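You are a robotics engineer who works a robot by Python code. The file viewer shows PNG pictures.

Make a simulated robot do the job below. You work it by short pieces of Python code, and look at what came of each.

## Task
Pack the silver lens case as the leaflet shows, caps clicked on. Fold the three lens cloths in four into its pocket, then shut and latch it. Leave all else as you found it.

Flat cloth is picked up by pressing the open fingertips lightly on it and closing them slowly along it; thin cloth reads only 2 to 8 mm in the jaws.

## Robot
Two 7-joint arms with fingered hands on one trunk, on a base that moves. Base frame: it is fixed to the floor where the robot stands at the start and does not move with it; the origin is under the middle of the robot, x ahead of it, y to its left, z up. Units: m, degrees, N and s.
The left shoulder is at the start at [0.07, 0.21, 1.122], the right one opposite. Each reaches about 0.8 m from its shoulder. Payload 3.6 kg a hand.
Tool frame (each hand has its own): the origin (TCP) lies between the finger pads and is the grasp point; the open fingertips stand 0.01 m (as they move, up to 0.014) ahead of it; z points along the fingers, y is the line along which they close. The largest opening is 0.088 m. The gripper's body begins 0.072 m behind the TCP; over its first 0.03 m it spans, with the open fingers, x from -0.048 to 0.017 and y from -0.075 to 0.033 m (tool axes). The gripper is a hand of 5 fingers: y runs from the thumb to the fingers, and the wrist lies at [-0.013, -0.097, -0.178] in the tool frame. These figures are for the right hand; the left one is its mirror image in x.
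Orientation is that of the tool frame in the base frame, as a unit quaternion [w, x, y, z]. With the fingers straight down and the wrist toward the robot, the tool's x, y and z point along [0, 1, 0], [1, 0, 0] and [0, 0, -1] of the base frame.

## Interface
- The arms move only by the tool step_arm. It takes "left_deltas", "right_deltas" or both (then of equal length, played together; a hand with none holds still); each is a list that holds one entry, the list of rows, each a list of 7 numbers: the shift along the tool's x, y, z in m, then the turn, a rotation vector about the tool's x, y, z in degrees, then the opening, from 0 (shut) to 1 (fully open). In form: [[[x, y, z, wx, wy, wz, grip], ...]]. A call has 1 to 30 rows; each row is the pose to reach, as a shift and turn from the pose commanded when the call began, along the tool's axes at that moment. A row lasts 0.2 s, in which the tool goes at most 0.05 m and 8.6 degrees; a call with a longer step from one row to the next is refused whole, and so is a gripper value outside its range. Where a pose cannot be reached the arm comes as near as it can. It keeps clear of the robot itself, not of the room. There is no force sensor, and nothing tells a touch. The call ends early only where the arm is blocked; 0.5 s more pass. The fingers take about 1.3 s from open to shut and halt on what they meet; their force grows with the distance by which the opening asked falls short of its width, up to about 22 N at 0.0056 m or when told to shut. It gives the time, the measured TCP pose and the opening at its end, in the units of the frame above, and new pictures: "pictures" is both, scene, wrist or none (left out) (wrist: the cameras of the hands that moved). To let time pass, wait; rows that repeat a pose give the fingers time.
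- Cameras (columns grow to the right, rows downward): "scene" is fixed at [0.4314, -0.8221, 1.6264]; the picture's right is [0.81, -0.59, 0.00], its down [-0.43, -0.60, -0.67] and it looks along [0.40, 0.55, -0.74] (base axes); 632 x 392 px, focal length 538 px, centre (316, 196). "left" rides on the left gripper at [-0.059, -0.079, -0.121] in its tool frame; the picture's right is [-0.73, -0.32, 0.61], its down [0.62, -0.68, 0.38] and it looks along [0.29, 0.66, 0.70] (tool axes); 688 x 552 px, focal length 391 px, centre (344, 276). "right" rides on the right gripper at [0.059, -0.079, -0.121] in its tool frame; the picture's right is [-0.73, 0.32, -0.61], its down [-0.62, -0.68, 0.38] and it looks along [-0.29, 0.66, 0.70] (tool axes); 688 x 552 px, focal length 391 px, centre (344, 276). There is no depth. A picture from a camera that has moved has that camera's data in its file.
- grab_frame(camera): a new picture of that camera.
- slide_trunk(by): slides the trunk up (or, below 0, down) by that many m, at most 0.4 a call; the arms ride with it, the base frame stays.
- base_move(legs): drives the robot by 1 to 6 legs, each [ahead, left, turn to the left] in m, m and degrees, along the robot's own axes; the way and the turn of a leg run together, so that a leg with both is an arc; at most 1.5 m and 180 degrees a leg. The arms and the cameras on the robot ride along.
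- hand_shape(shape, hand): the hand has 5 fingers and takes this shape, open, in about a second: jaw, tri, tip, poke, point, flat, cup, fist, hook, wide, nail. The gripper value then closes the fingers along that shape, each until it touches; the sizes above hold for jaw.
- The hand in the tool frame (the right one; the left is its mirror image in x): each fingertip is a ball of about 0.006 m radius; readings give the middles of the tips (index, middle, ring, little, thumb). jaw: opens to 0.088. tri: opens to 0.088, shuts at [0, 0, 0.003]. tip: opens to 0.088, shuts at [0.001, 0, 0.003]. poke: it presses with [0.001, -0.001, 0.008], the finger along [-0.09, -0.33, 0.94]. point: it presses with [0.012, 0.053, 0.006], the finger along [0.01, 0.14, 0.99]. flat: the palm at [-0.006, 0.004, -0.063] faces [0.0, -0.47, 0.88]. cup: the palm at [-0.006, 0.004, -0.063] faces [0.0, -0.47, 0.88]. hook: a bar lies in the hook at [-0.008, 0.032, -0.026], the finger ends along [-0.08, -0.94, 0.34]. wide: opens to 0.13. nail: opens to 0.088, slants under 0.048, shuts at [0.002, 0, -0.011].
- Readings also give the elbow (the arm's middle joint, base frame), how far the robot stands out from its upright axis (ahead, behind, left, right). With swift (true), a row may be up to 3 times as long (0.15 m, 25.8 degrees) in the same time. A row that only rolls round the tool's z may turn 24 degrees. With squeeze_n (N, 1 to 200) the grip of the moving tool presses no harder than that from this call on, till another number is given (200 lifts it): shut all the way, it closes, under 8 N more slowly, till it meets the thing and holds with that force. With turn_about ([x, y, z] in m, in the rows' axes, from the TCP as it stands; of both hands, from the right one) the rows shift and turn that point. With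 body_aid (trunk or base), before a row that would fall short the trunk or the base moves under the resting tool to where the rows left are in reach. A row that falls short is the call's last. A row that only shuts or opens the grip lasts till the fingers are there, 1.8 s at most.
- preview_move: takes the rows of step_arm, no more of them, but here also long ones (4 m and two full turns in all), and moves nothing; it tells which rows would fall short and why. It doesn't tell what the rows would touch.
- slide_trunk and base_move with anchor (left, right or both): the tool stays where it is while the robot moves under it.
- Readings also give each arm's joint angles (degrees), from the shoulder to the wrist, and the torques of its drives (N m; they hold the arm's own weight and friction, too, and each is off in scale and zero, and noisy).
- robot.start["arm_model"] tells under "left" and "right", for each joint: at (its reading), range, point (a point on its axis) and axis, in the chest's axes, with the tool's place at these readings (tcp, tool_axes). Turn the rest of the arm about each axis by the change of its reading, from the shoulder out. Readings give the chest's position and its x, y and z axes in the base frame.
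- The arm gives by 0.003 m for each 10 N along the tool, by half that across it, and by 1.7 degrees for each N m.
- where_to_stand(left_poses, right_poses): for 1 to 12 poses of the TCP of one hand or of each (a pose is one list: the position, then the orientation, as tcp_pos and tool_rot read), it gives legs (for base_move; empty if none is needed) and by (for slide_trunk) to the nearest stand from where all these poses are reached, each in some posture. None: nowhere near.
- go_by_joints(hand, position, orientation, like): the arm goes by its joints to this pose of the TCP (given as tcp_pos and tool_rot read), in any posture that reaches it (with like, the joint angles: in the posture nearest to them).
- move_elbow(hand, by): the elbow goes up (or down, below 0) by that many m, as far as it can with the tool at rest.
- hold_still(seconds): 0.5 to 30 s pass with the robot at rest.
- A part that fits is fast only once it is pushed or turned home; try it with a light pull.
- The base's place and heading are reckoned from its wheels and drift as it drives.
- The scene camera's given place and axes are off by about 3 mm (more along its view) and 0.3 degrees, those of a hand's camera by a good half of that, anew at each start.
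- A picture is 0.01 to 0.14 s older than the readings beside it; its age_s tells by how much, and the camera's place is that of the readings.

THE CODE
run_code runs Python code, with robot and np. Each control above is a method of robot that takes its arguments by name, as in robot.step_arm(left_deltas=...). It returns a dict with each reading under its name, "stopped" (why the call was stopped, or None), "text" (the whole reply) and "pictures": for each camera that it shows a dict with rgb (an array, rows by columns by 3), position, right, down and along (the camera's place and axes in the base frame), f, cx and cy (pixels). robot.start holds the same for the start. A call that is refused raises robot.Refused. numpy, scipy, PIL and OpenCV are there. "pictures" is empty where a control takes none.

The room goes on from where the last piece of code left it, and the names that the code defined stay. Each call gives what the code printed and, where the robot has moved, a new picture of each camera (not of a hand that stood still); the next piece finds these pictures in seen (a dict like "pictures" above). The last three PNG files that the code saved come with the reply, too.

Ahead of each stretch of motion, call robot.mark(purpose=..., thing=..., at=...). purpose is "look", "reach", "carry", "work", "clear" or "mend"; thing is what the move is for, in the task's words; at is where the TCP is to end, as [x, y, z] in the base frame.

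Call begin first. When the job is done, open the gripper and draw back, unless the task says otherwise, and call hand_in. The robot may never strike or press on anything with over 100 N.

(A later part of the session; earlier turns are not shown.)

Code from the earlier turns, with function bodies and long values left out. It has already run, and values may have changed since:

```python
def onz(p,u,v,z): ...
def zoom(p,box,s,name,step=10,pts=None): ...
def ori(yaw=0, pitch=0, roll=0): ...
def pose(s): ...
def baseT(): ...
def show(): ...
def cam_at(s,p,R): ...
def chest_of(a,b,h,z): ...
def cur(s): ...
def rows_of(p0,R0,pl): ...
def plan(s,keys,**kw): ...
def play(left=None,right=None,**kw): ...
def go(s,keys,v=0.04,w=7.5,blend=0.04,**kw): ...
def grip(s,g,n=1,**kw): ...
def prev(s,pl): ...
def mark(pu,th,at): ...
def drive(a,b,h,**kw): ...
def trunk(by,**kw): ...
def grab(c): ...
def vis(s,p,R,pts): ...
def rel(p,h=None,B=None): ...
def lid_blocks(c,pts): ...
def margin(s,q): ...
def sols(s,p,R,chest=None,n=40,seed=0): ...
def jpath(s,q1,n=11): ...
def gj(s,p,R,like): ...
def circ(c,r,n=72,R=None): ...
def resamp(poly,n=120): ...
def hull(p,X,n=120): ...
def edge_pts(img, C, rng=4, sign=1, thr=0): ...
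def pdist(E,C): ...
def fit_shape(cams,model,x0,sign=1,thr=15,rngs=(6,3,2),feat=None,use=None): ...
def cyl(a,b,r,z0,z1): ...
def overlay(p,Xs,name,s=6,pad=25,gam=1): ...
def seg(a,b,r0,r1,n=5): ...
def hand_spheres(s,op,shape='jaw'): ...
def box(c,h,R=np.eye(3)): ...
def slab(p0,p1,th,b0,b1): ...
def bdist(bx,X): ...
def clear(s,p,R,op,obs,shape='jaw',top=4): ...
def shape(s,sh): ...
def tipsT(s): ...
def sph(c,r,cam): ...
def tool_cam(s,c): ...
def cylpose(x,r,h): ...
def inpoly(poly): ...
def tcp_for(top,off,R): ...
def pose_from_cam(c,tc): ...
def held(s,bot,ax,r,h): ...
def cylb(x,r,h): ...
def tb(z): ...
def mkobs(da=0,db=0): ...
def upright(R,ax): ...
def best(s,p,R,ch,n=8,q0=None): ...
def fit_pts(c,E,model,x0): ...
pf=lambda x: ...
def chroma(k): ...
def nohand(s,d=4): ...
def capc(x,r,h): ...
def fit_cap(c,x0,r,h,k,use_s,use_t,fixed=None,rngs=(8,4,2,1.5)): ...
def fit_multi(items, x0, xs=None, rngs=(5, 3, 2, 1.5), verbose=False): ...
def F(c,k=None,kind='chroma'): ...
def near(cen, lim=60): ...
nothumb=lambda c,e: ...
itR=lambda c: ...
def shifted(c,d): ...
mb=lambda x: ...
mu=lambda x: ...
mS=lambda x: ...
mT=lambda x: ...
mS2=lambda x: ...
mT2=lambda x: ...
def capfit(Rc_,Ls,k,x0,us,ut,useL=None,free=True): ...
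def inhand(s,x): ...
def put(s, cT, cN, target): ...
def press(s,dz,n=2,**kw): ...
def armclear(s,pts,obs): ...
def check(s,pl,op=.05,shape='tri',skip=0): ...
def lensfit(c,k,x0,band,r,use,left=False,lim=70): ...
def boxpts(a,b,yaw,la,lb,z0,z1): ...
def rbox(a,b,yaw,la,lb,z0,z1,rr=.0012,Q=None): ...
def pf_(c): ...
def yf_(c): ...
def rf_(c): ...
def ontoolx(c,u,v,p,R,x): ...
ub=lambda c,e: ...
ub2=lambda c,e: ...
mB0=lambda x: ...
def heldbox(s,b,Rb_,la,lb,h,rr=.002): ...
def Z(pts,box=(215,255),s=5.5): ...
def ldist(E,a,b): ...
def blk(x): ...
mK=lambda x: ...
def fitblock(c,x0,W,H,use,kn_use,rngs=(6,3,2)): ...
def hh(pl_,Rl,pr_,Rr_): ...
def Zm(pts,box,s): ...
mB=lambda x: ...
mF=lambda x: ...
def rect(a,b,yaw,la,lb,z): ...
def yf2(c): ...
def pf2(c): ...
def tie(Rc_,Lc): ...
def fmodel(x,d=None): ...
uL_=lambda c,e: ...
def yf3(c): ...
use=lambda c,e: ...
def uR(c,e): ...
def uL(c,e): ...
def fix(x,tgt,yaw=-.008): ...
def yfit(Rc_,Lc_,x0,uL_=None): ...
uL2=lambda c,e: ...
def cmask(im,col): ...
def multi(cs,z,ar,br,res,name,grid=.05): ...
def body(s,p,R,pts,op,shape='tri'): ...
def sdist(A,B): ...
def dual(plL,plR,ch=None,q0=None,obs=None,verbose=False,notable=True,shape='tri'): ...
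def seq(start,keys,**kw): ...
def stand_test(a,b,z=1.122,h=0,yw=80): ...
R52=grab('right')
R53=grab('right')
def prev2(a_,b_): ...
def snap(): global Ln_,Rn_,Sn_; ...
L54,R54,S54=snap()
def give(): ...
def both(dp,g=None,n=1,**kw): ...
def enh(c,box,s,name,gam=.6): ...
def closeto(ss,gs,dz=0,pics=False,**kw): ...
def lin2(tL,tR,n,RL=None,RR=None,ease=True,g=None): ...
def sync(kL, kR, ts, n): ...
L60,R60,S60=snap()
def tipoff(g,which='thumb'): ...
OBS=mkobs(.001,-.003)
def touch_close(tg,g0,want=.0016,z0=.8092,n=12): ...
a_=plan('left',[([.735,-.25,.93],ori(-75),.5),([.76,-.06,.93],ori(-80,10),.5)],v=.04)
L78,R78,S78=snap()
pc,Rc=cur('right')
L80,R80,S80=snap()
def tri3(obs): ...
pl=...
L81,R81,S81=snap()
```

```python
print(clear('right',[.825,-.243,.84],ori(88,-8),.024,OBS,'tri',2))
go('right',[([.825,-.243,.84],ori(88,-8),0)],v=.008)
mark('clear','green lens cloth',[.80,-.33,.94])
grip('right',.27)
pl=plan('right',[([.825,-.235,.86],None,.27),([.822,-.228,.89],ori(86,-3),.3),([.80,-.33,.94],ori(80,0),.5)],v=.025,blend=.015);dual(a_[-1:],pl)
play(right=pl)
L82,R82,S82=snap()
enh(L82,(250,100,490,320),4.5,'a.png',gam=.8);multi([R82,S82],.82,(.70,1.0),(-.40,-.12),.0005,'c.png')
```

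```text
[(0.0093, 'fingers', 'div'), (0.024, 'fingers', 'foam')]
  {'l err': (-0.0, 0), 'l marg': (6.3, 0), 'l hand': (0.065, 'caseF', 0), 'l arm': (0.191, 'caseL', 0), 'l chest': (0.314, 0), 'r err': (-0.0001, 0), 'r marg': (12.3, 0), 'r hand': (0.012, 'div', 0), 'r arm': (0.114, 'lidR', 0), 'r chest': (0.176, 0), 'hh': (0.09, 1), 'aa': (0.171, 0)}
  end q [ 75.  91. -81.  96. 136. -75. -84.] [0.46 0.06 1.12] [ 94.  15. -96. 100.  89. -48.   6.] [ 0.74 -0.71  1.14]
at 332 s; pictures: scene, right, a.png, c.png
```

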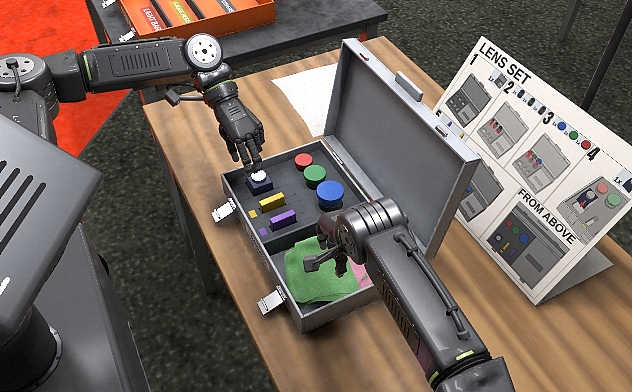

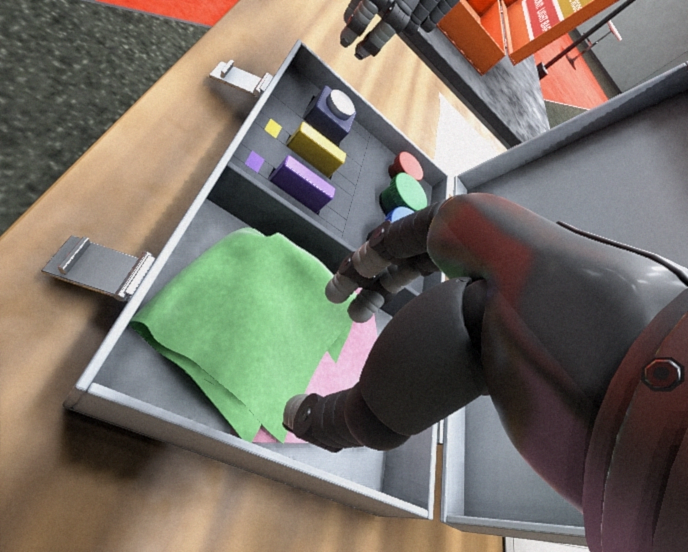

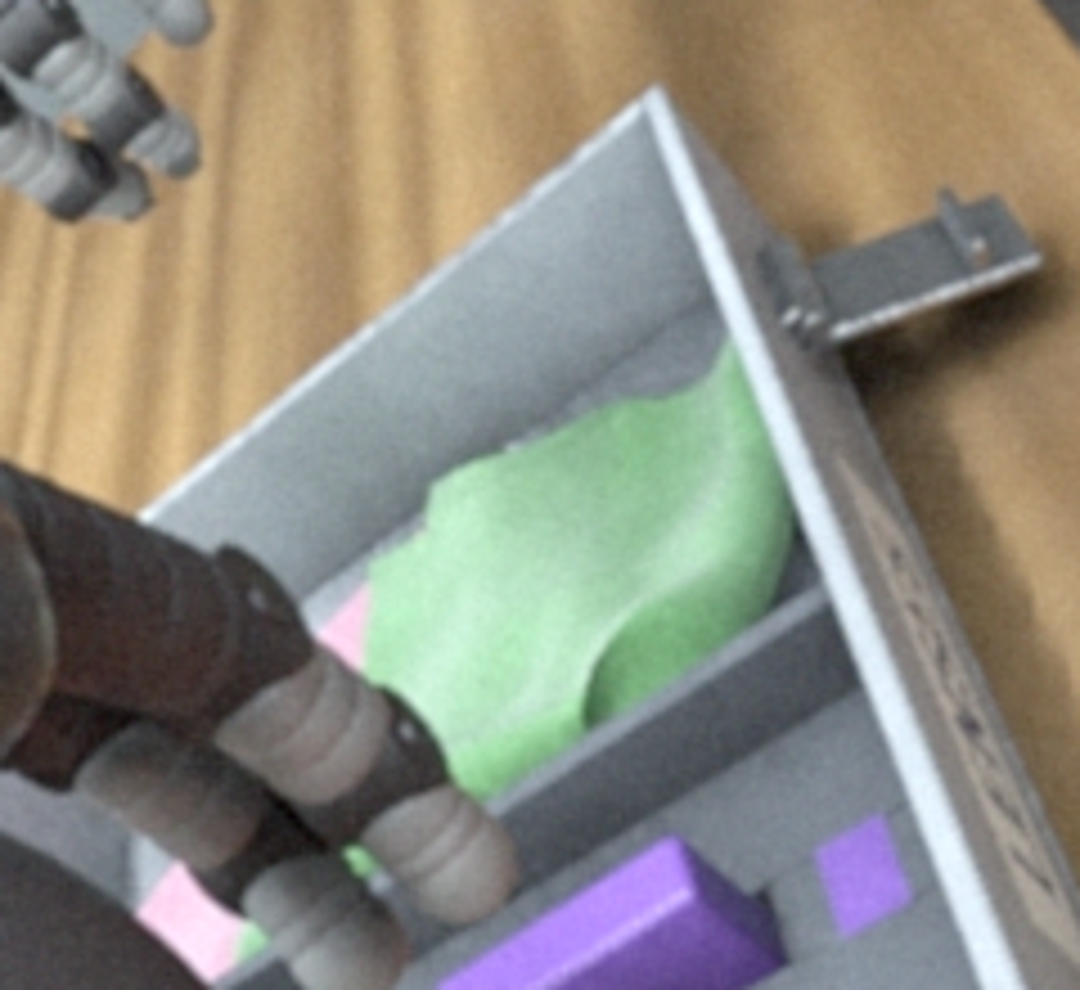

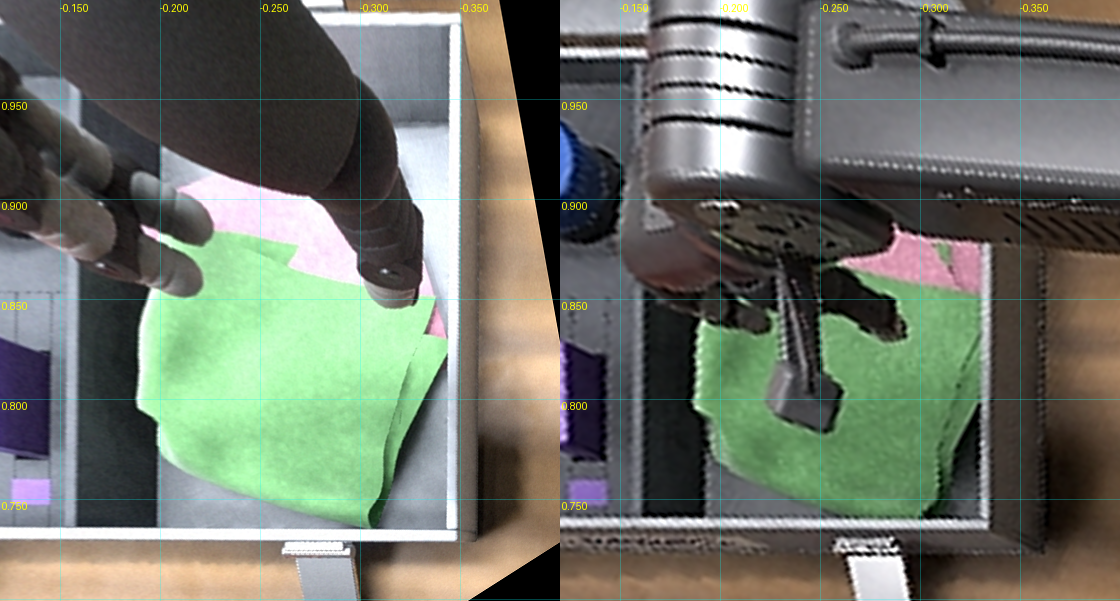

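```python
enh(R82,(120,200,400,470),4,'a.png',gam=1.8);enh(R81,(240,370,470,552),4.5,'b.png',gam=1.8);zoom(S82,(320,235,390,305),14,'c.png',0)
```

```text
at 332 s; pictures: a.png, b.png, c.png
```

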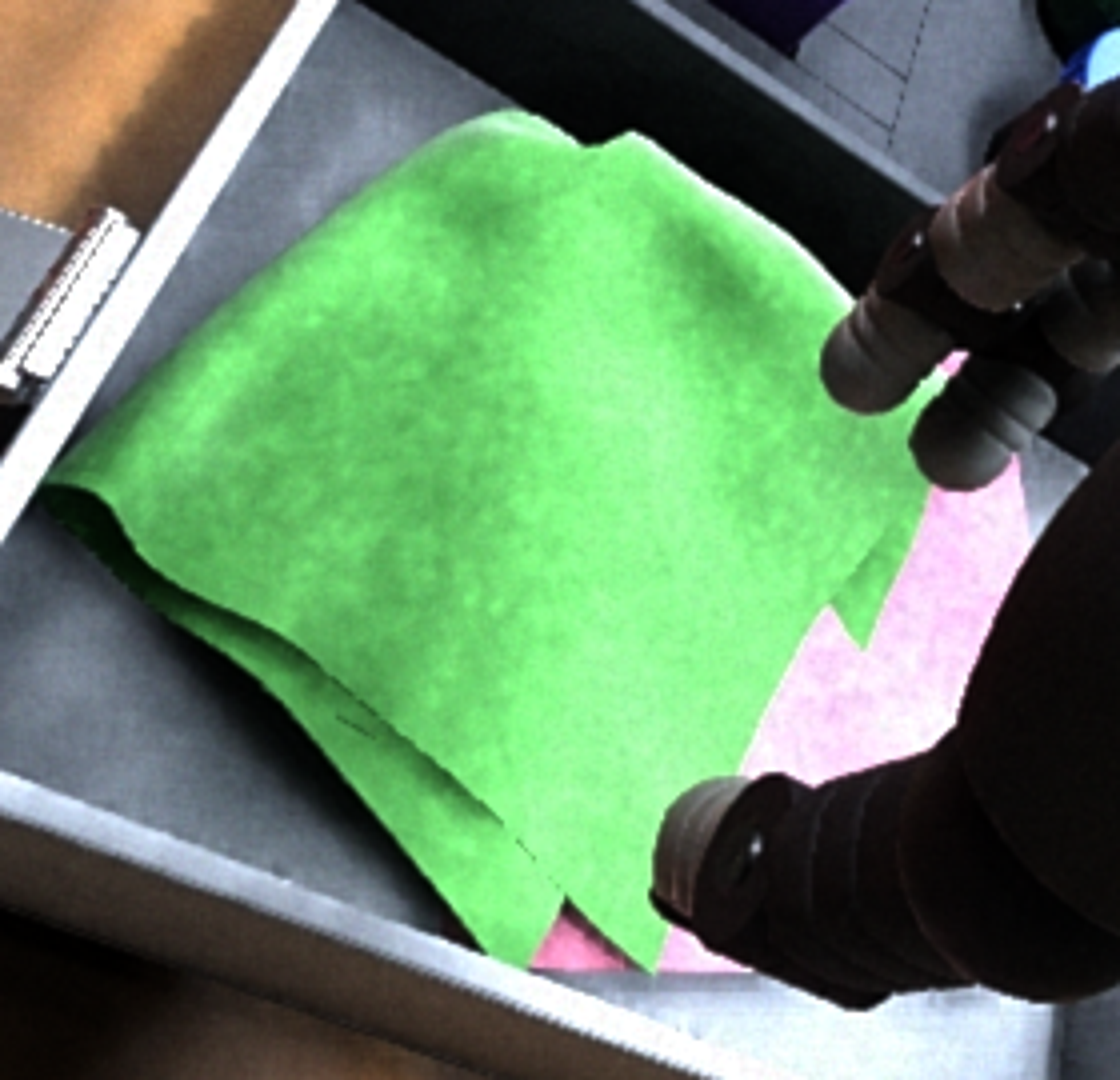

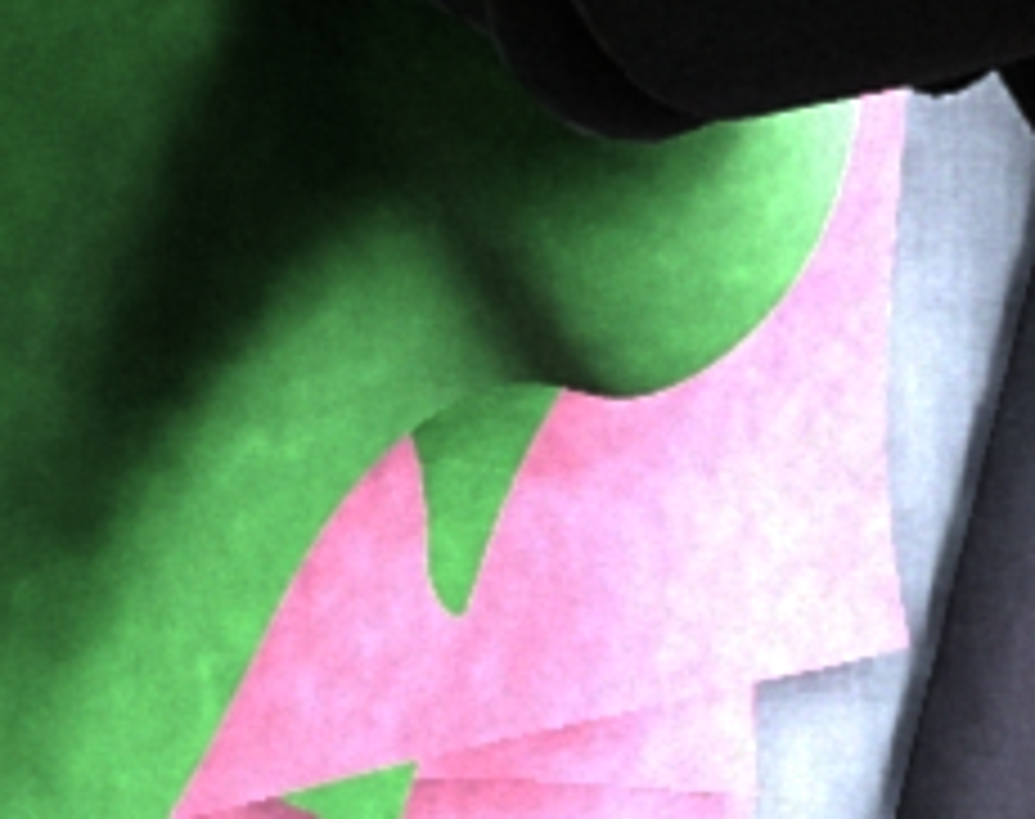

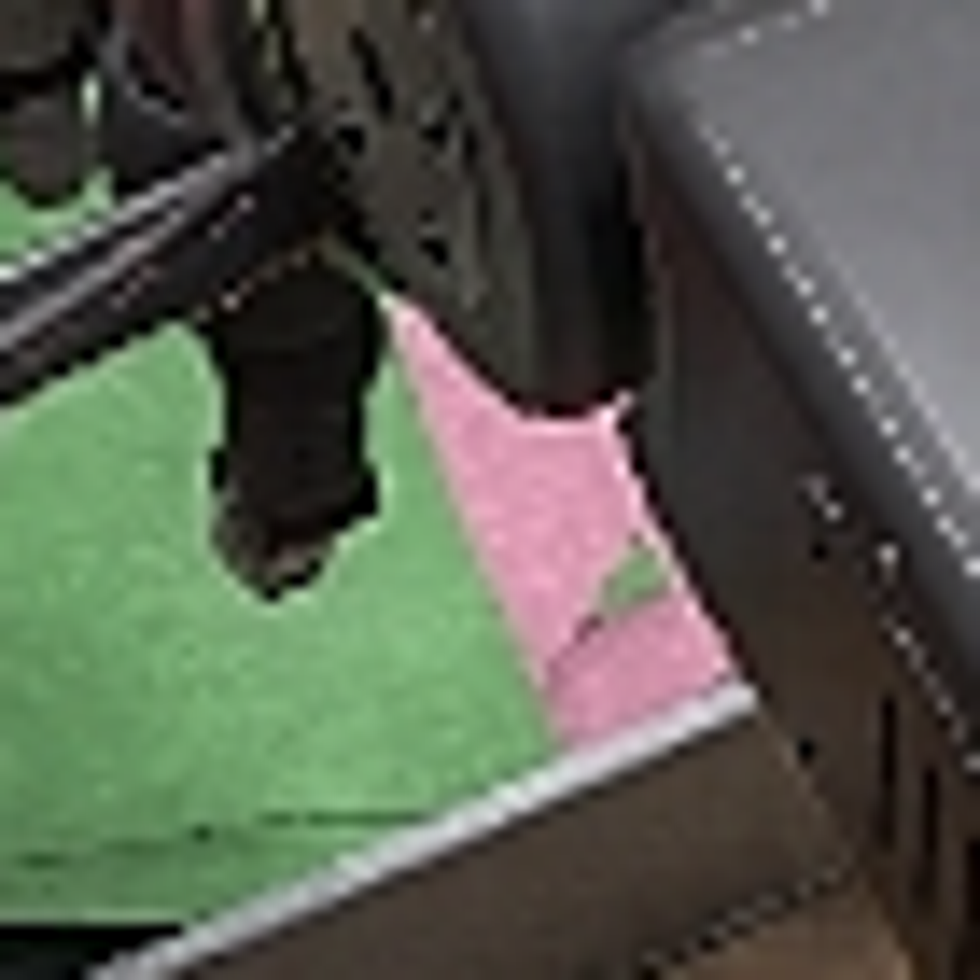

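```python
show()
def white_test(a,b,h=0,ywR=-5,ywL=-5,verbose=False):
    ch=chest_of(a,b,h,1.122)
    qL=best('left',[1.103,.298,.81],ori(ywL),ch,q0=[75,40,-80,80,60,-55,40]);qR=best('right',[1.103,.098,.81],ori(ywR),ch,q0=[95,0,-110,80,50,-60,100])
    print(qL,qR);q={'left':qL[1],'right':qR[1]}
    sL=([1.103,.298,.81],ori(ywL),.6);sR=([1.103,.098,.81],ori(ywR),.6)
    def step(name,kL,kR):
        nonlocal q,sL,sR
        a_=seq(sL,kL);b_=seq(sR,kR);print(name);q=dual(a_,b_,ch,q,verbose=verbose);sL=a_[-1];sR=b_[-1]
    step('lift lay',[([1.103,.298,.95],None,0),([1.10,.31,.94],None,0),([.97,.31,.825],ori(ywL,15),0)],[([1.103,.098,.95],None,0),([1.10,.11,.94],None,0),([.97,.11,.825],ori(ywR,15),0)])
    step('fold2',[([.97,.31,.9],ori(-40),.5),([1.02,.21,.88],ori(-88),.8),([1.02,.21,.81],ori(-88),.8)],[([.95,.11,.92],None,.5),([.86,-.2,.95],ori(60),.5),([.86,-.48,.95],ori(80),.5)])
    step('pocket',[([1.02,.21,.96],None,0),([.87,.15,.99],None,0),([.86,-.12,.98],None,0),([.86,-.22,.90],None,0),([.86,-.295,.855],ori(-88,-8),0)],[([.86,-.48,.95],ori(80),.5)])
for st in [(.56,-.03),(.52,-.04,10)]:
    print('====',st);white_test(*st)
```

```text
left [ 0.7601 -0.0592  0.9294] ypr [-79.9  10.1  -0. ] open 0.0432 tri q [75.1, 91.7, -81.0, 96.0, 136.8, -75.4, -84.3] elb [0.457 0.059 1.119]
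right [ 0.8004 -0.3292  0.9399] ypr [79.8  0.1  0.2] open 0.0429 tri q [89.1, 14.3, -89.1, 99.5, 85.3, -53.7, 6.6] elb [ 0.74  -0.716  1.115]
base [ 0.3665 -0.4613  0.05  ] chest z 1.1195 t 332.0 stopped None
==== (0.56, -0.03)
(35.5, array([ 65.,  67., -83., 101.,  53., -46.,  42.]), array([0.76, 0.45, 1.06]), 0.0) (12.9, array([  88.,   -9., -114.,   71.,   56.,  -68.,  100.]), array([ 0.93, -0.16,  1.1 ]), 0.0)
lift lay
  {'l err': (-0.0002, 8), 'l marg': (11.9, 9), 'l hand': (0.202, 'lidL', 0), 'l arm': (0.122, 'table', 9), 'l chest': (0.221, 9), 'r err': (-0.0068, 9), 'r marg': (1.0, 6), 'r hand': (0.022, 'lidL', 0), 'r arm': (-0.029, 'lidT', 1), 'r chest': (0.105, 9), 'hh': (0.019, 0), 'aa': (0.078, 8)}
  end q [ 57.  94. -93. 132.   4. -34.  84.] [0.63 0.49 1.12] [ 104.  -22. -127.  101.   55.  -80.  141.] [ 0.9  -0.1   1.17]
fold2
  {'l err': (-0.0001, 0), 'l marg': (12.3, 0), 'l hand': (0.132, 'lidL', 12), 'l arm': (0.132, 'table', 0), 'l chest': (0.226, 0), 'r err': (-0.043, 9), 'r marg': (1.0, 0), 'r hand': (0.008, 'lidL', 5), 'r arm': (0.078, 'lidT', 0), 'r chest': (0.061, 5), 'hh': (0.025, 0), 'aa': (0.087, 0)}
  end q [ 55.  62. -67.  96. 106. -64. -65.] [0.77 0.44 1.03] [ 67. 108. -73. 105. 133. -80. -88.] [ 0.57 -0.54  1.16]
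pocket
  {'l err': (-0.0, 0), 'l marg': (2.7, 10), 'l hand': (0.027, 'caseR', 21), 'l arm': (0.033, 'lidL', 20), 'l chest': (0.086, 15), 'r err': (-0.0001, 0), 'r marg': (1.0, 0), 'r hand': (0.12, 'lidR', 0), 'r arm': (0.218, 'lidR', 0), 'r chest': (0.304, 0), 'hh': (0.093, 21), 'aa': (0.123, 19)}
  end q [ 73. -16. -91.  85.  66. -65.  15.] [0.9  0.07 1.04] [ 67. 108. -73. 105. 133. -80. -88.] [ 0.57 -0.54  1.16]
==== (0.52, -0.04, 10)
(34.7, array([ 70.,  45., -83.,  80.,  61., -46.,  27.]), array([0.74, 0.41, 1.04]), 0.0001) (14.1, array([  88.,    1., -115.,   71.,   57.,  -67.,  100.]), array([ 0.92, -0.16,  1.1 ]), 0.0)
lift lay
  {'l err': (-0.0001, 6), 'l marg': (20.7, 3), 'l hand': (0.202, 'lidL', 0), 'l arm': (0.122, 'table', 9), 'l chest': (0.246, 9), 'r err': (-0.0001, 7), 'r marg': (1.0, 6), 'r hand': (0.022, 'lidL', 0), 'r arm': (-0.027, 'lidT', 1), 'r chest': (0.162, 9), 'hh': (0.019, 0), 'aa': (0.078, 9)}
  end q [ 56.  74. -81. 119.  24. -36.  61.] [0.59 0.48 1.06] [ 105.  -14. -131.  100.   56.  -80.  142.] [ 0.89 -0.09  1.18]
fold2
  {'l err': (-0.0001, 3), 'l marg': (10.8, 11), 'l hand': (0.132, 'lidL', 12), 'l arm': (0.132, 'table', 0), 'l chest': (0.246, 14), 'r err': (-0.04, 9), 'r marg': (1.0, 1), 'r hand': (0.008, 'lidL', 5), 'r arm': (0.085, 'lidT', 0), 'r chest': (0.083, 9), 'hh': (0.025, 0), 'aa': (0.087, 0)}
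  end q [ 72.  40. -85.  74. 115. -67. -75.] [0.76 0.4  1.04] [ 73. 117. -80. 104. 134. -80. -89.] [ 0.57 -0.53  1.16]
pocket
  {'l err': (-0.0309, 21), 'l marg': (1.0, 20), 'l hand': (0.027, 'caseR', 21), 'l arm': (0.079, 'lidT', 21), 'l chest': (0.105, 18), 'r err': (-0.0, 0), 'r marg': (1.0, 0), 'r hand': (0.12, 'lidR', 0), 'r arm': (0.218, 'lidR', 0), 'r chest': (0.29, 0), 'hh': (0.093, 21), 'aa': (0.126, 19)}
  end q [ 67. -22. -85.  74.  67. -67.  -0.] [0.84 0.09 1.07] [ 73. 117. -80. 104. 134. -80. -89.] [ 0.57 -0.53  1.16]
at 332 s; pictures: none, as the robot has not moved
```

```python
def white_test2(a,b,h=0,ywR=75,ywL=-80,verbose=False,z=1.122):
    ch=chest_of(a,b,h,z)
    qL=best('left',[1.203,.196,.81],ori(ywL),ch,q0=[70,30,-85,80,95,-55,-35]);qR=best('right',[1.005,.202,.81],ori(ywR),ch,q0=[75,-10,-95,72,66,-50,6])
    print(qL,qR);q={'left':qL[1],'right':qR[1]}
    sL=([1.203,.196,.81],ori(ywL),.6);sR=([1.005,.202,.81],ori(ywR),.6)
    def step(name,kL,kR):
        nonlocal q,sL,sR
        a_=seq(sL,kL);b_=seq(sR,kR);print(name);q=dual(a_,b_,ch,q,verbose=verbose);sL=a_[-1];sR=b_[-1]
    step('touch',[([1.203,.196,.811],None,0)],[([1.005,.202,.811],None,0)])
    step('lift lay',[([1.203,.196,.87],None,0),([1.10,.14,.95],None,0),([1.03,.13,.94],None,0),([1.03,.26,.825],None,0)],[([1.005,.202,.87],None,0),([.90,.14,.95],None,0),([.83,.13,.94],None,0),([.83,.26,.825],None,0)])
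for st in [(.57,-.02,0),(.57,-.02,0,60,-70),(.56,-.03,10,70,-70)]:
    print('====',st);white_test2(*st)
```

```text
==== (0.57, -0.02, 0)
(9.2, array([ 72.,  27., -75.,  37., 112., -72., -80.]), array([0.91, 0.31, 1.04]), 0.0001) (18.8, array([ 72.,  -4., -93.,  77.,  67., -47.,  10.]), array([ 0.93, -0.18,  1.03]), 0.0)
touch
  {'l err': (-0.0, 0), 'l marg': (9.1, 0), 'l hand': (0.241, 'leaflet', 0), 'l arm': (0.139, 'table', 0), 'l chest': (0.225, 0), 'r err': (-0.0, 0), 'r marg': (18.8, 0), 'r hand': (0.033, 'lidL', 0), 'r arm': (-0.028, 'lidL', 0), 'r chest': (0.172, 0), 'hh': (0.069, 0), 'aa': (0.075, 0)}
  end q [ 72.  27. -75.  37. 112. -72. -80.] [0.91 0.31 1.04] [ 72.  -4. -93.  77.  67. -47.  10.] [ 0.93 -0.18  1.03]
lift lay
  {'l err': (-0.0001, 1), 'l marg': (7.4, 1), 'l hand': (0.093, 'lidL', 6), 'l arm': (0.153, 'table', 12), 'l chest': (0.23, 0), 'r err': (-0.0, 0), 'r marg': (6.5, 12), 'r hand': (0.024, 'lidL', 2), 'r arm': (-0.027, 'lidL', 0), 'r chest': (0.031, 8), 'hh': (0.069, 0), 'aa': (0.072, 0)}
  end q [ 64.  69. -79.  97. 113. -58. -64.] [0.76 0.47 1.07] [  72.  -17. -100.   95.   46.  -59.   47.] [ 0.91 -0.11  1.03]
==== (0.57, -0.02, 0, 60, -70)
(17.9, array([ 70.,  33., -76.,  48., 109., -63., -66.]), array([0.9 , 0.34, 1.04]), 0.0001) (18.4, array([ 72.,  -5., -95.,  81.,  52., -52.,  35.]), array([ 0.93, -0.18,  1.03]), 0.0)
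touch
  {'l err': (-0.0, 0), 'l marg': (17.8, 0), 'l hand': (0.239, 'lidP', 0), 'l arm': (0.139, 'table', 0), 'l chest': (0.234, 0), 'r err': (-0.0, 0), 'r marg': (18.5, 0), 'r hand': (0.041, 'lidL', 0), 'r arm': (-0.017, 'lidL', 0), 'r chest': (0.171, 0), 'hh': (0.058, 0), 'aa': (0.083, 0)}
  end q [ 70.  33. -76.  49. 109. -63. -66.] [0.9  0.34 1.04] [ 72.  -5. -95.  81.  52. -52.  35.] [ 0.93 -0.18  1.03]
lift lay
  {'l err': (-0.0001, 1), 'l marg': (15.1, 1), 'l hand': (0.094, 'lidL', 6), 'l arm': (0.153, 'table', 12), 'l chest': (0.238, 0), 'r err': (-0.0, 0), 'r marg': (1.1, 7), 'r hand': (0.042, 'lidL', 0), 'r arm': (-0.015, 'lidL', 0), 'r chest': (0.021, 7), 'hh': (0.058, 0), 'aa': (0.061, 8)}
  end q [ 65.  72. -81. 102. 109. -51. -53.] [0.75 0.47 1.07] [  72.  -19. -102.   96.   39.  -68.   65.] [ 0.9  -0.1   1.03]
==== (0.56, -0.03, 10, 70, -70)
(12.3, array([ 74.,   9., -75.,  20., 110., -69., -80.]), array([0.89, 0.23, 1.06]), 0.0138) (30.1, array([ 73.,   7., -93.,  85.,  58., -49.,  26.]), array([ 0.95, -0.18,  1.03]), 0.0)
touch
  {'l err': (-0.0136, 0), 'l marg': (12.1, 0), 'l hand': (0.239, 'lidP', 0), 'l arm': (0.139, 'table', 0), 'l chest': (0.189, 0), 'r err': (-0.0, 0), 'r marg': (30.1, 0), 'r hand': (0.034, 'lidL', 0), 'r arm': (-0.032, 'lidL', 0), 'r chest': (0.189, 0), 'hh': (0.055, 0), 'aa': (0.026, 0)}
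  end q [ 75.   9. -75.  20. 110. -69. -80.] [0.89 0.23 1.06] [ 73.   7. -93.  85.  58. -49.  26.] [ 0.95 -0.18  1.03]
lift lay
  {'l err': (-0.0102, 0), 'l marg': (7.3, 1), 'l hand': (0.094, 'lidL', 6), 'l arm': (0.153, 'table', 12), 'l chest': (0.191, 0), 'r err': (-0.0, 0), 'r marg': (6.1, 7), 'r hand': (0.029, 'lidL', 2), 'r arm': (-0.036, 'lidT', 3), 'r chest': (0.057, 7), 'hh': (0.055, 0), 'aa': (0.023, 0)}
  end q [ 68.  54. -80.  89. 108. -58. -56.] [0.74 0.45 1.05] [ 73.  -9. -99.  99.  41. -64.  58.] [ 0.93 -0.1   1.03]
at 332 s; pictures: none, as the robot has not moved
```

```python
zoom(S82,(0,0,420,200),3,'a.png',20);zoom(R53,(330,0,688,260),3,'b.png',20);zoom(R52,(280,0,688,260),3,'c.png',20)
```

```text
at 332 s; pictures: a.png, b.png, c.png
```

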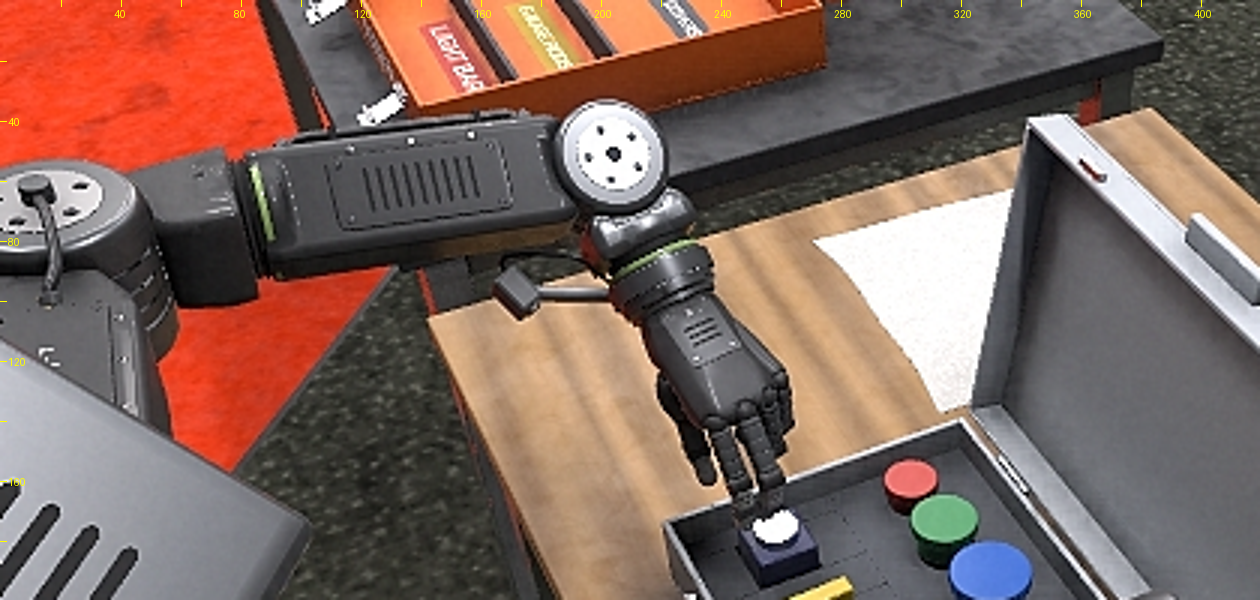

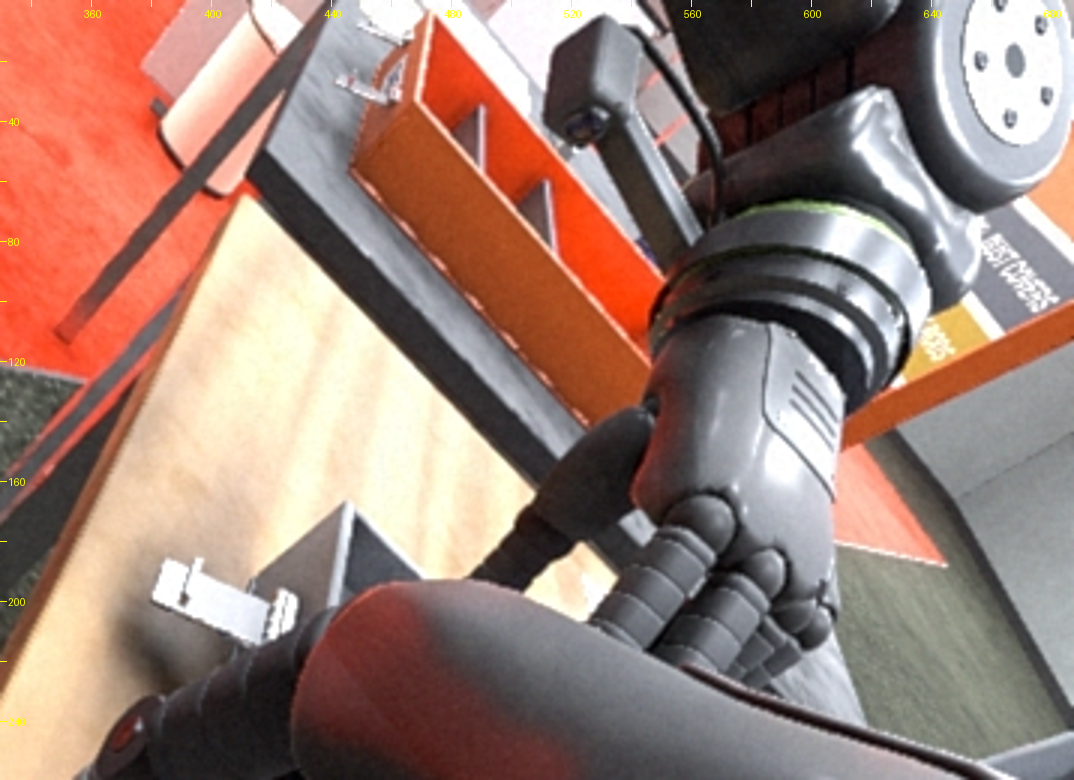

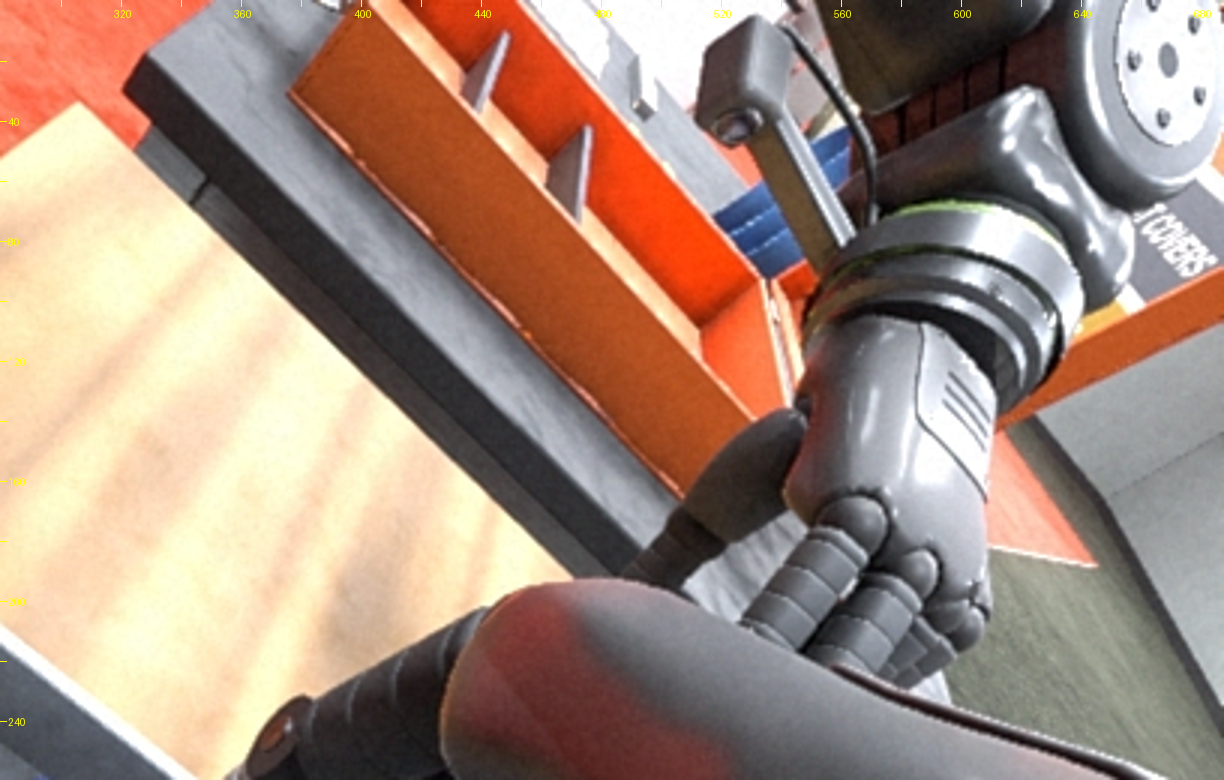

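```python
print('dark corner',tri3([(R53,(330+264/3,148/3)),(R52,(280+147/3,53/3))]))
print('orange low corner',tri3([(R53,(330+351/3,169/3)),(R52,(280+290/3,93/3))]))
print('orange top corner',tri3([(R53,(330+419/3,100/3)),(S82,(419/3,105/3))]))
print('orange far low',onz(S82,826/3,65/3,.84) if True else '')
print('dark leg foot',onz(R53,330+64/3,342/3,0))
OBS['dark']=box([1.0,.85,.81],[.35,.39,.03]);OBS['orange']=box([.92,.75,.88],[.19,.22,.04]);OBS['orangelid']=box([1.16,.75,1.08],[.07,.22,.2])
def white_test3(a,b,h=0,verbose=False,z=1.122,ac=.83):
    ch=chest_of(a,b,h,z);B=baseT();dlt=np.array([a-B[0],b-B[1],0])
    sL=(pose('left')[0]+dlt,pose('left')[1],.5);sR=(pose('right')[0]+dlt,pose('right')[1],.5);q=None
    def step(name,kL,kR):
        nonlocal q,sL,sR
        a_=seq(sL,kL);b_=seq(sR,kR);print(name);q=dual(a_,b_,ch,q,verbose=verbose);sL=a_[-1];sR=b_[-1]
    stay=lambda s:[(s[0],None,None)]
    step('reach',[([.93,.28,.9],ori(-60),.5),([1.0,.2,.85],ori(-60),.5),([1.0,.2,.81],None,.5)],[([.76,-.05,.94],ori(80),.5)])
    step('slide',[([ac-.1,.2,.81],ori(-80),.5)],stay(sR))
    step('pinch',[([ac-.1,.2,.83],ori(-88),.6),([ac-.1,.2,.81],ori(-88),.6)],[([ac+.08,.1,.91],ori(80),.6),([ac+.1,.2,.86],ori(85),.6),([ac+.1,.2,.81],ori(85),.6)])
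    step('lay',[([ac-.1,.2,.95],None,0),([ac-.1,.26,.95],None,0),([ac-.1,.13,.82],None,0)],[([ac+.1,.2,.95],None,0),([ac+.1,.26,.95],None,0),([ac+.1,.13,.82],None,0)])
    step('fold2 R',[([.75,.3,.92],ori(-80),.5)],[([ac+.05,.15,.9],ori(50),.8),([ac,.17,.86],ori(0),.8),([ac,.17,.81],ori(0),.8)])
    step('pocket',stay(sL),[([ac,.17,.95],ori(15,5),0),([.85,.05,.99],ori(60),0),([.86,-.12,.98],ori(88),0),([.86,-.22,.9],ori(88,10),0),([.86,-.30,.855],ori(88,15),0)])
for st in [(.39,.05),(.37,.10)]:
    print('====',st);white_test3(*st)
```

```text
dark corner (array([0.6608, 0.499 , 0.7909]), [0.0003, 0.0003])
orange low corner (array([0.7275, 0.5906, 0.7999]), [0.0003, 0.0003])
orange top corner (array([0.7269, 0.5915, 0.8622]), [0.0027, 0.0027])
orange far low [1.0852 0.5228 0.84  ]
dark leg foot [0.7133 1.7187 0.    ]
==== (0.39, 0.05)
reach
  {'l err': (-0.0, 0), 'l marg': (8.5, 0), 'l hand': (0.054, 'orange', 0), 'l arm': (0.099, 'orange', 10), 'l chest': (0.242, 10), 'r err': (-0.0, 0), 'r marg': (12.4, 7), 'r hand': (0.077, 'caseL', 4), 'r arm': (0.148, 'lidL', 0), 'r chest': (0.148, 7), 'hh': (0.168, 0), 'aa': (0.248, 0)}
  end q [ 74.  37. -88.  70. 102. -47. -37.] [0.71 0.42 1.05] [ 87.  61. -88. 132.  96. -54. -12.] [ 0.63 -0.41  1.12]
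slide
  {'l err': (-0.0, 0), 'l marg': (13.2, 8), 'l hand': (0.132, 'caseL', 8), 'l arm': (0.089, 'orange', 1), 'l chest': (0.17, 8), 'r err': (-0.0, 0), 'r marg': (12.4, 0), 'r hand': (0.079, 'caseF', 0), 'r arm': (0.199, 'lidT', 0), 'r chest': (0.148, 0), 'hh': (0.176, 6), 'aa': (0.242, 5)}
  end q [ 70.  69. -97. 131.  81. -40. -23.] [0.58 0.54 1.07] [ 87.  61. -88. 132.  96. -54. -12.] [ 0.63 -0.41  1.12]
pinch
  {'l err': (-0.0, 0), 'l marg': (13.5, 0), 'l hand': (0.126, 'caseL', 1), 'l arm': (0.109, 'orange', 2), 'l chest': (0.171, 0), 'r err': (-0.0001, 7), 'r marg': (15.6, 0), 'r hand': (0.027, 'lidL', 6), 'r arm': (0.037, 'lidL', 6), 'r chest': (0.16, 0), 'hh': (0.079, 10), 'aa': (0.142, 9)}
  end q [ 71.  68. -97. 128.  90. -43. -36.] [0.59 0.54 1.07] [ 74.  -2. -89.  54.  98. -50. -38.] [ 0.75 -0.12  1.04]
lay
  {'l err': (-0.0, 0), 'l marg': (9.4, 3), 'l hand': (0.082, 'caseL', 10), 'l arm': (0.096, 'orange', 10), 'l chest': (0.148, 8), 'r err': (-0.0001, 4), 'r marg': (15.1, 5), 'r hand': (-0.004, 'lidL', 10), 'r arm': (0.007, 'lidL', 10), 'r chest': (0.182, 0), 'hh': (0.079, 0), 'aa': (0.139, 4)}
  end q [ 73.  55. -97. 129.  79. -44. -17.] [0.65 0.5  1.06] [ 75.  12. -89.  68.  99. -51. -37.] [ 0.75 -0.19  1.04]
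fold2 R
  {'l err': (-0.0, 0), 'l marg': (12.4, 2), 'l hand': (0.096, 'caseL', 0), 'l arm': (0.107, 'orange', 0), 'l chest': (0.154, 0), 'r err': (-0.0002, 2), 'r marg': (1.1, 9), 'r hand': (0.009, 'lidL', 0), 'r arm': (0.019, 'lidL', 0), 'r chest': (0.166, 12), 'hh': (-0.007, 12), 'aa': (0.049, 13)}
  end q [ 84.  86. -88. 127. 113. -59. -47.] [0.51 0.57 1.12] [  90.   -5. -115.   97.   50.  -78.  114.] [ 0.76 -0.11  1.11]
pocket
  {'l err': (-0.0, 0), 'l marg': (17.1, 0), 'l hand': (0.147, 'dark', 0), 'l arm': (0.156, 'orange', 0), 'l chest': (0.218, 0), 'r err': (-0.0002, 9), 'r marg': (3.3, 0), 'r hand': (0.028, 'caseR', 20), 'r arm': (0.078, 'lidR', 17), 'r chest': (0.156, 3), 'hh': (-0.005, 0), 'aa': (0.059, 0)}
  end q [ 84.  86. -88. 127. 113. -59. -47.] [0.51 0.57 1.12] [  78.   69.  -96.   74.  145.  -74. -100.] [ 0.59 -0.44  1.09]
==== (0.37, 0.1)
reach
  {'l err': (-0.0, 0), 'l marg': (8.2, 0), 'l hand': (0.009, 'orange', 0), 'l arm': (0.093, 'orange', 12), 'l chest': (0.227, 12), 'r err': (-0.0, 0), 'r marg': (17.3, 8), 'r hand': (0.077, 'caseL', 5), 'r arm': (0.172, 'lidL', 0), 'r chest': (0.175, 6), 'hh': (0.169, 0), 'aa': (0.251, 0)}
  end q [ 75.  28. -88.  62. 101. -47. -35.] [0.71 0.43 1.05] [ 85.  68. -86. 127. 104. -57. -26.] [ 0.58 -0.38  1.11]
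slide
  {'l err': (-0.0, 0), 'l marg': (16.8, 8), 'l hand': (0.132, 'caseL', 8), 'l arm': (0.08, 'orange', 1), 'l chest': (0.171, 8), 'r err': (-0.0, 0), 'r marg': (17.3, 0), 'r hand': (0.079, 'caseF', 0), 'r arm': (0.199, 'lidT', 0), 'r chest': (0.181, 0), 'hh': (0.176, 6), 'aa': (0.242, 5)}
  end q [ 73.  58. -99. 127.  75. -41. -12.] [0.61 0.56 1.06] [ 85.  68. -86. 127. 104. -57. -26.] [ 0.58 -0.38  1.11]
pinch
  {'l err': (-0.0, 0), 'l marg': (17.2, 0), 'l hand': (0.126, 'caseL', 1), 'l arm': (0.093, 'orange', 2), 'l chest': (0.171, 0), 'r err': (-0.0001, 8), 'r marg': (20.2, 0), 'r hand': (0.027, 'lidL', 6), 'r arm': (0.037, 'lidL', 6), 'r chest': (0.187, 10), 'hh': (0.079, 10), 'aa': (0.139, 10)}
  end q [  74.   57. -100.  124.   85.  -42.  -26.] [0.62 0.55 1.07] [ 74.   5. -88.  56. 102. -52. -44.] [ 0.73 -0.1   1.04]
lay
  {'l err': (-0.0, 0), 'l marg': (13.2, 3), 'l hand': (0.082, 'caseL', 10), 'l arm': (0.084, 'orange', 10), 'l chest': (0.151, 2), 'r err': (-0.0, 0), 'r marg': (19.5, 4), 'r hand': (-0.004, 'lidL', 10), 'r arm': (0.007, 'lidL', 10), 'r chest': (0.191, 0), 'hh': (0.079, 0), 'aa': (0.135, 4)}
  end q [  76.   44. -100.  123.   77.  -43.  -10.] [0.67 0.5  1.06] [ 75.  17. -88.  67. 103. -53. -45.] [ 0.73 -0.17  1.04]
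fold2 R
  {'l err': (-0.0, 0), 'l marg': (15.6, 3), 'l hand': (0.096, 'caseL', 0), 'l arm': (0.093, 'orange', 0), 'l chest': (0.162, 2), 'r err': (-0.0002, 2), 'r marg': (1.0, 10), 'r hand': (0.009, 'lidL', 0), 'r arm': (0.019, 'lidL', 0), 'r chest': (0.186, 12), 'hh': (-0.007, 12), 'aa': (0.049, 13)}
  end q [ 87.  76. -92. 127. 108. -55. -37.] [0.54 0.6  1.12] [  88.    6. -113.  102.   45.  -78.  110.] [ 0.74 -0.11  1.1 ]
pocket
  {'l err': (-0.0, 0), 'l marg': (17.4, 0), 'l hand': (0.147, 'dark', 0), 'l arm': (0.147, 'orange', 0), 'l chest': (0.198, 0), 'r err': (-0.002, 20), 'r marg': (1.0, 19), 'r hand': (0.028, 'caseR', 20), 'r arm': (0.078, 'lidR', 17), 'r chest': (0.176, 3), 'hh': (-0.005, 0), 'aa': (0.059, 0)}
  end q [ 87.  76. -92. 127. 108. -55. -37.] [0.54 0.6  1.12] [  94.   61. -126.   57.  163.  -80. -115.] [ 0.61 -0.37  1.12]
at 332 s; pictures: none, as the robot has not moved
```

```python
enh(L60,(540,120,688,440),3,'a.png',gam=.7);enh(L78,(570,130,688,380),3.5,'b.png',gam=.7)
print(L60['position'],L78['position'],L54['position'])
enh(L54,(590,230,688,460),4,'c.png',gam=.7)
```

```text
[ 0.6477 -0.4965  0.9603] [0.6842 0.0268 1.0343] [ 0.6367 -0.4207  0.9709]
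at 332 s; pictures: a.png, b.png, c.png
```

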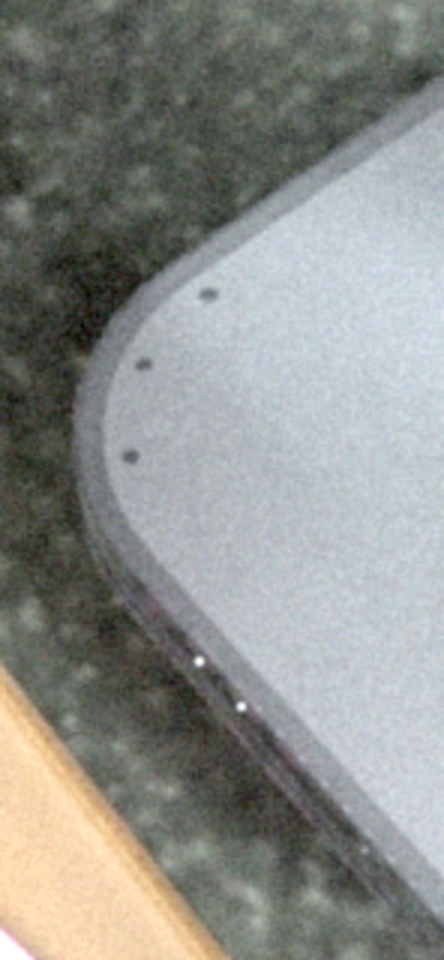

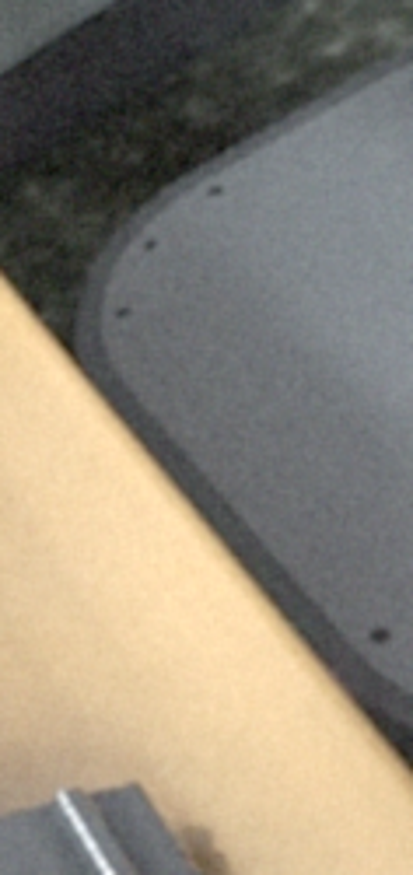

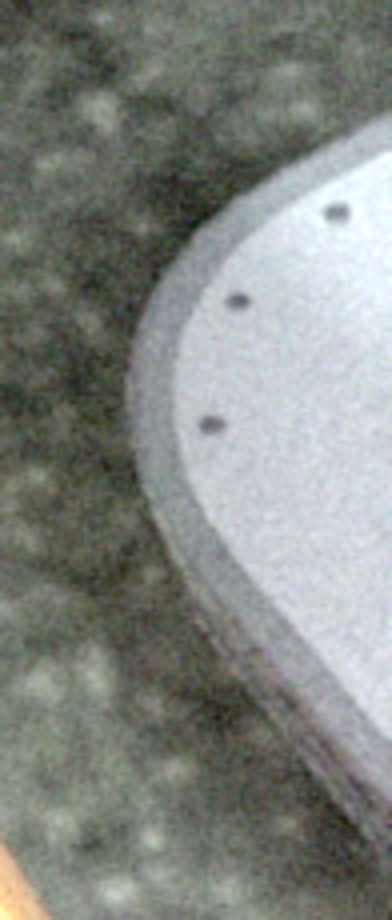

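```python
for (u,v),(u2,v2) in zip([(209,294),(144,364),(131,457)],[(215,190),(151,245),(123,313)]):
    X,e=tri3([(L60,(540+u/3-.5,120+v/3-.5)),(L78,(570+u2/3.5-.5,130+v2/3.5-.5))]);print(X,e)
for u,v in [(300,770),(200,650),(330,150),(420,85)]: print(onz(L60,540+u/3,120+v/3,X[2])-np.r_[baseT()[:2],0])
```

```text
[ 0.4708 -0.6586  0.2488] [0.0003, 0.0003]
[ 0.5154 -0.6478  0.2459] [0.0, 0.0]
[ 0.5515 -0.6111  0.2463] [0.0003, 0.0003]
[0.2236 0.0145 0.2463]
[ 0.2218 -0.0521  0.2463]
[ 0.0171 -0.223   0.2463]
[-0.03   -0.2241  0.2463]
at 332 s; pictures: none, as the robot has not moved
```

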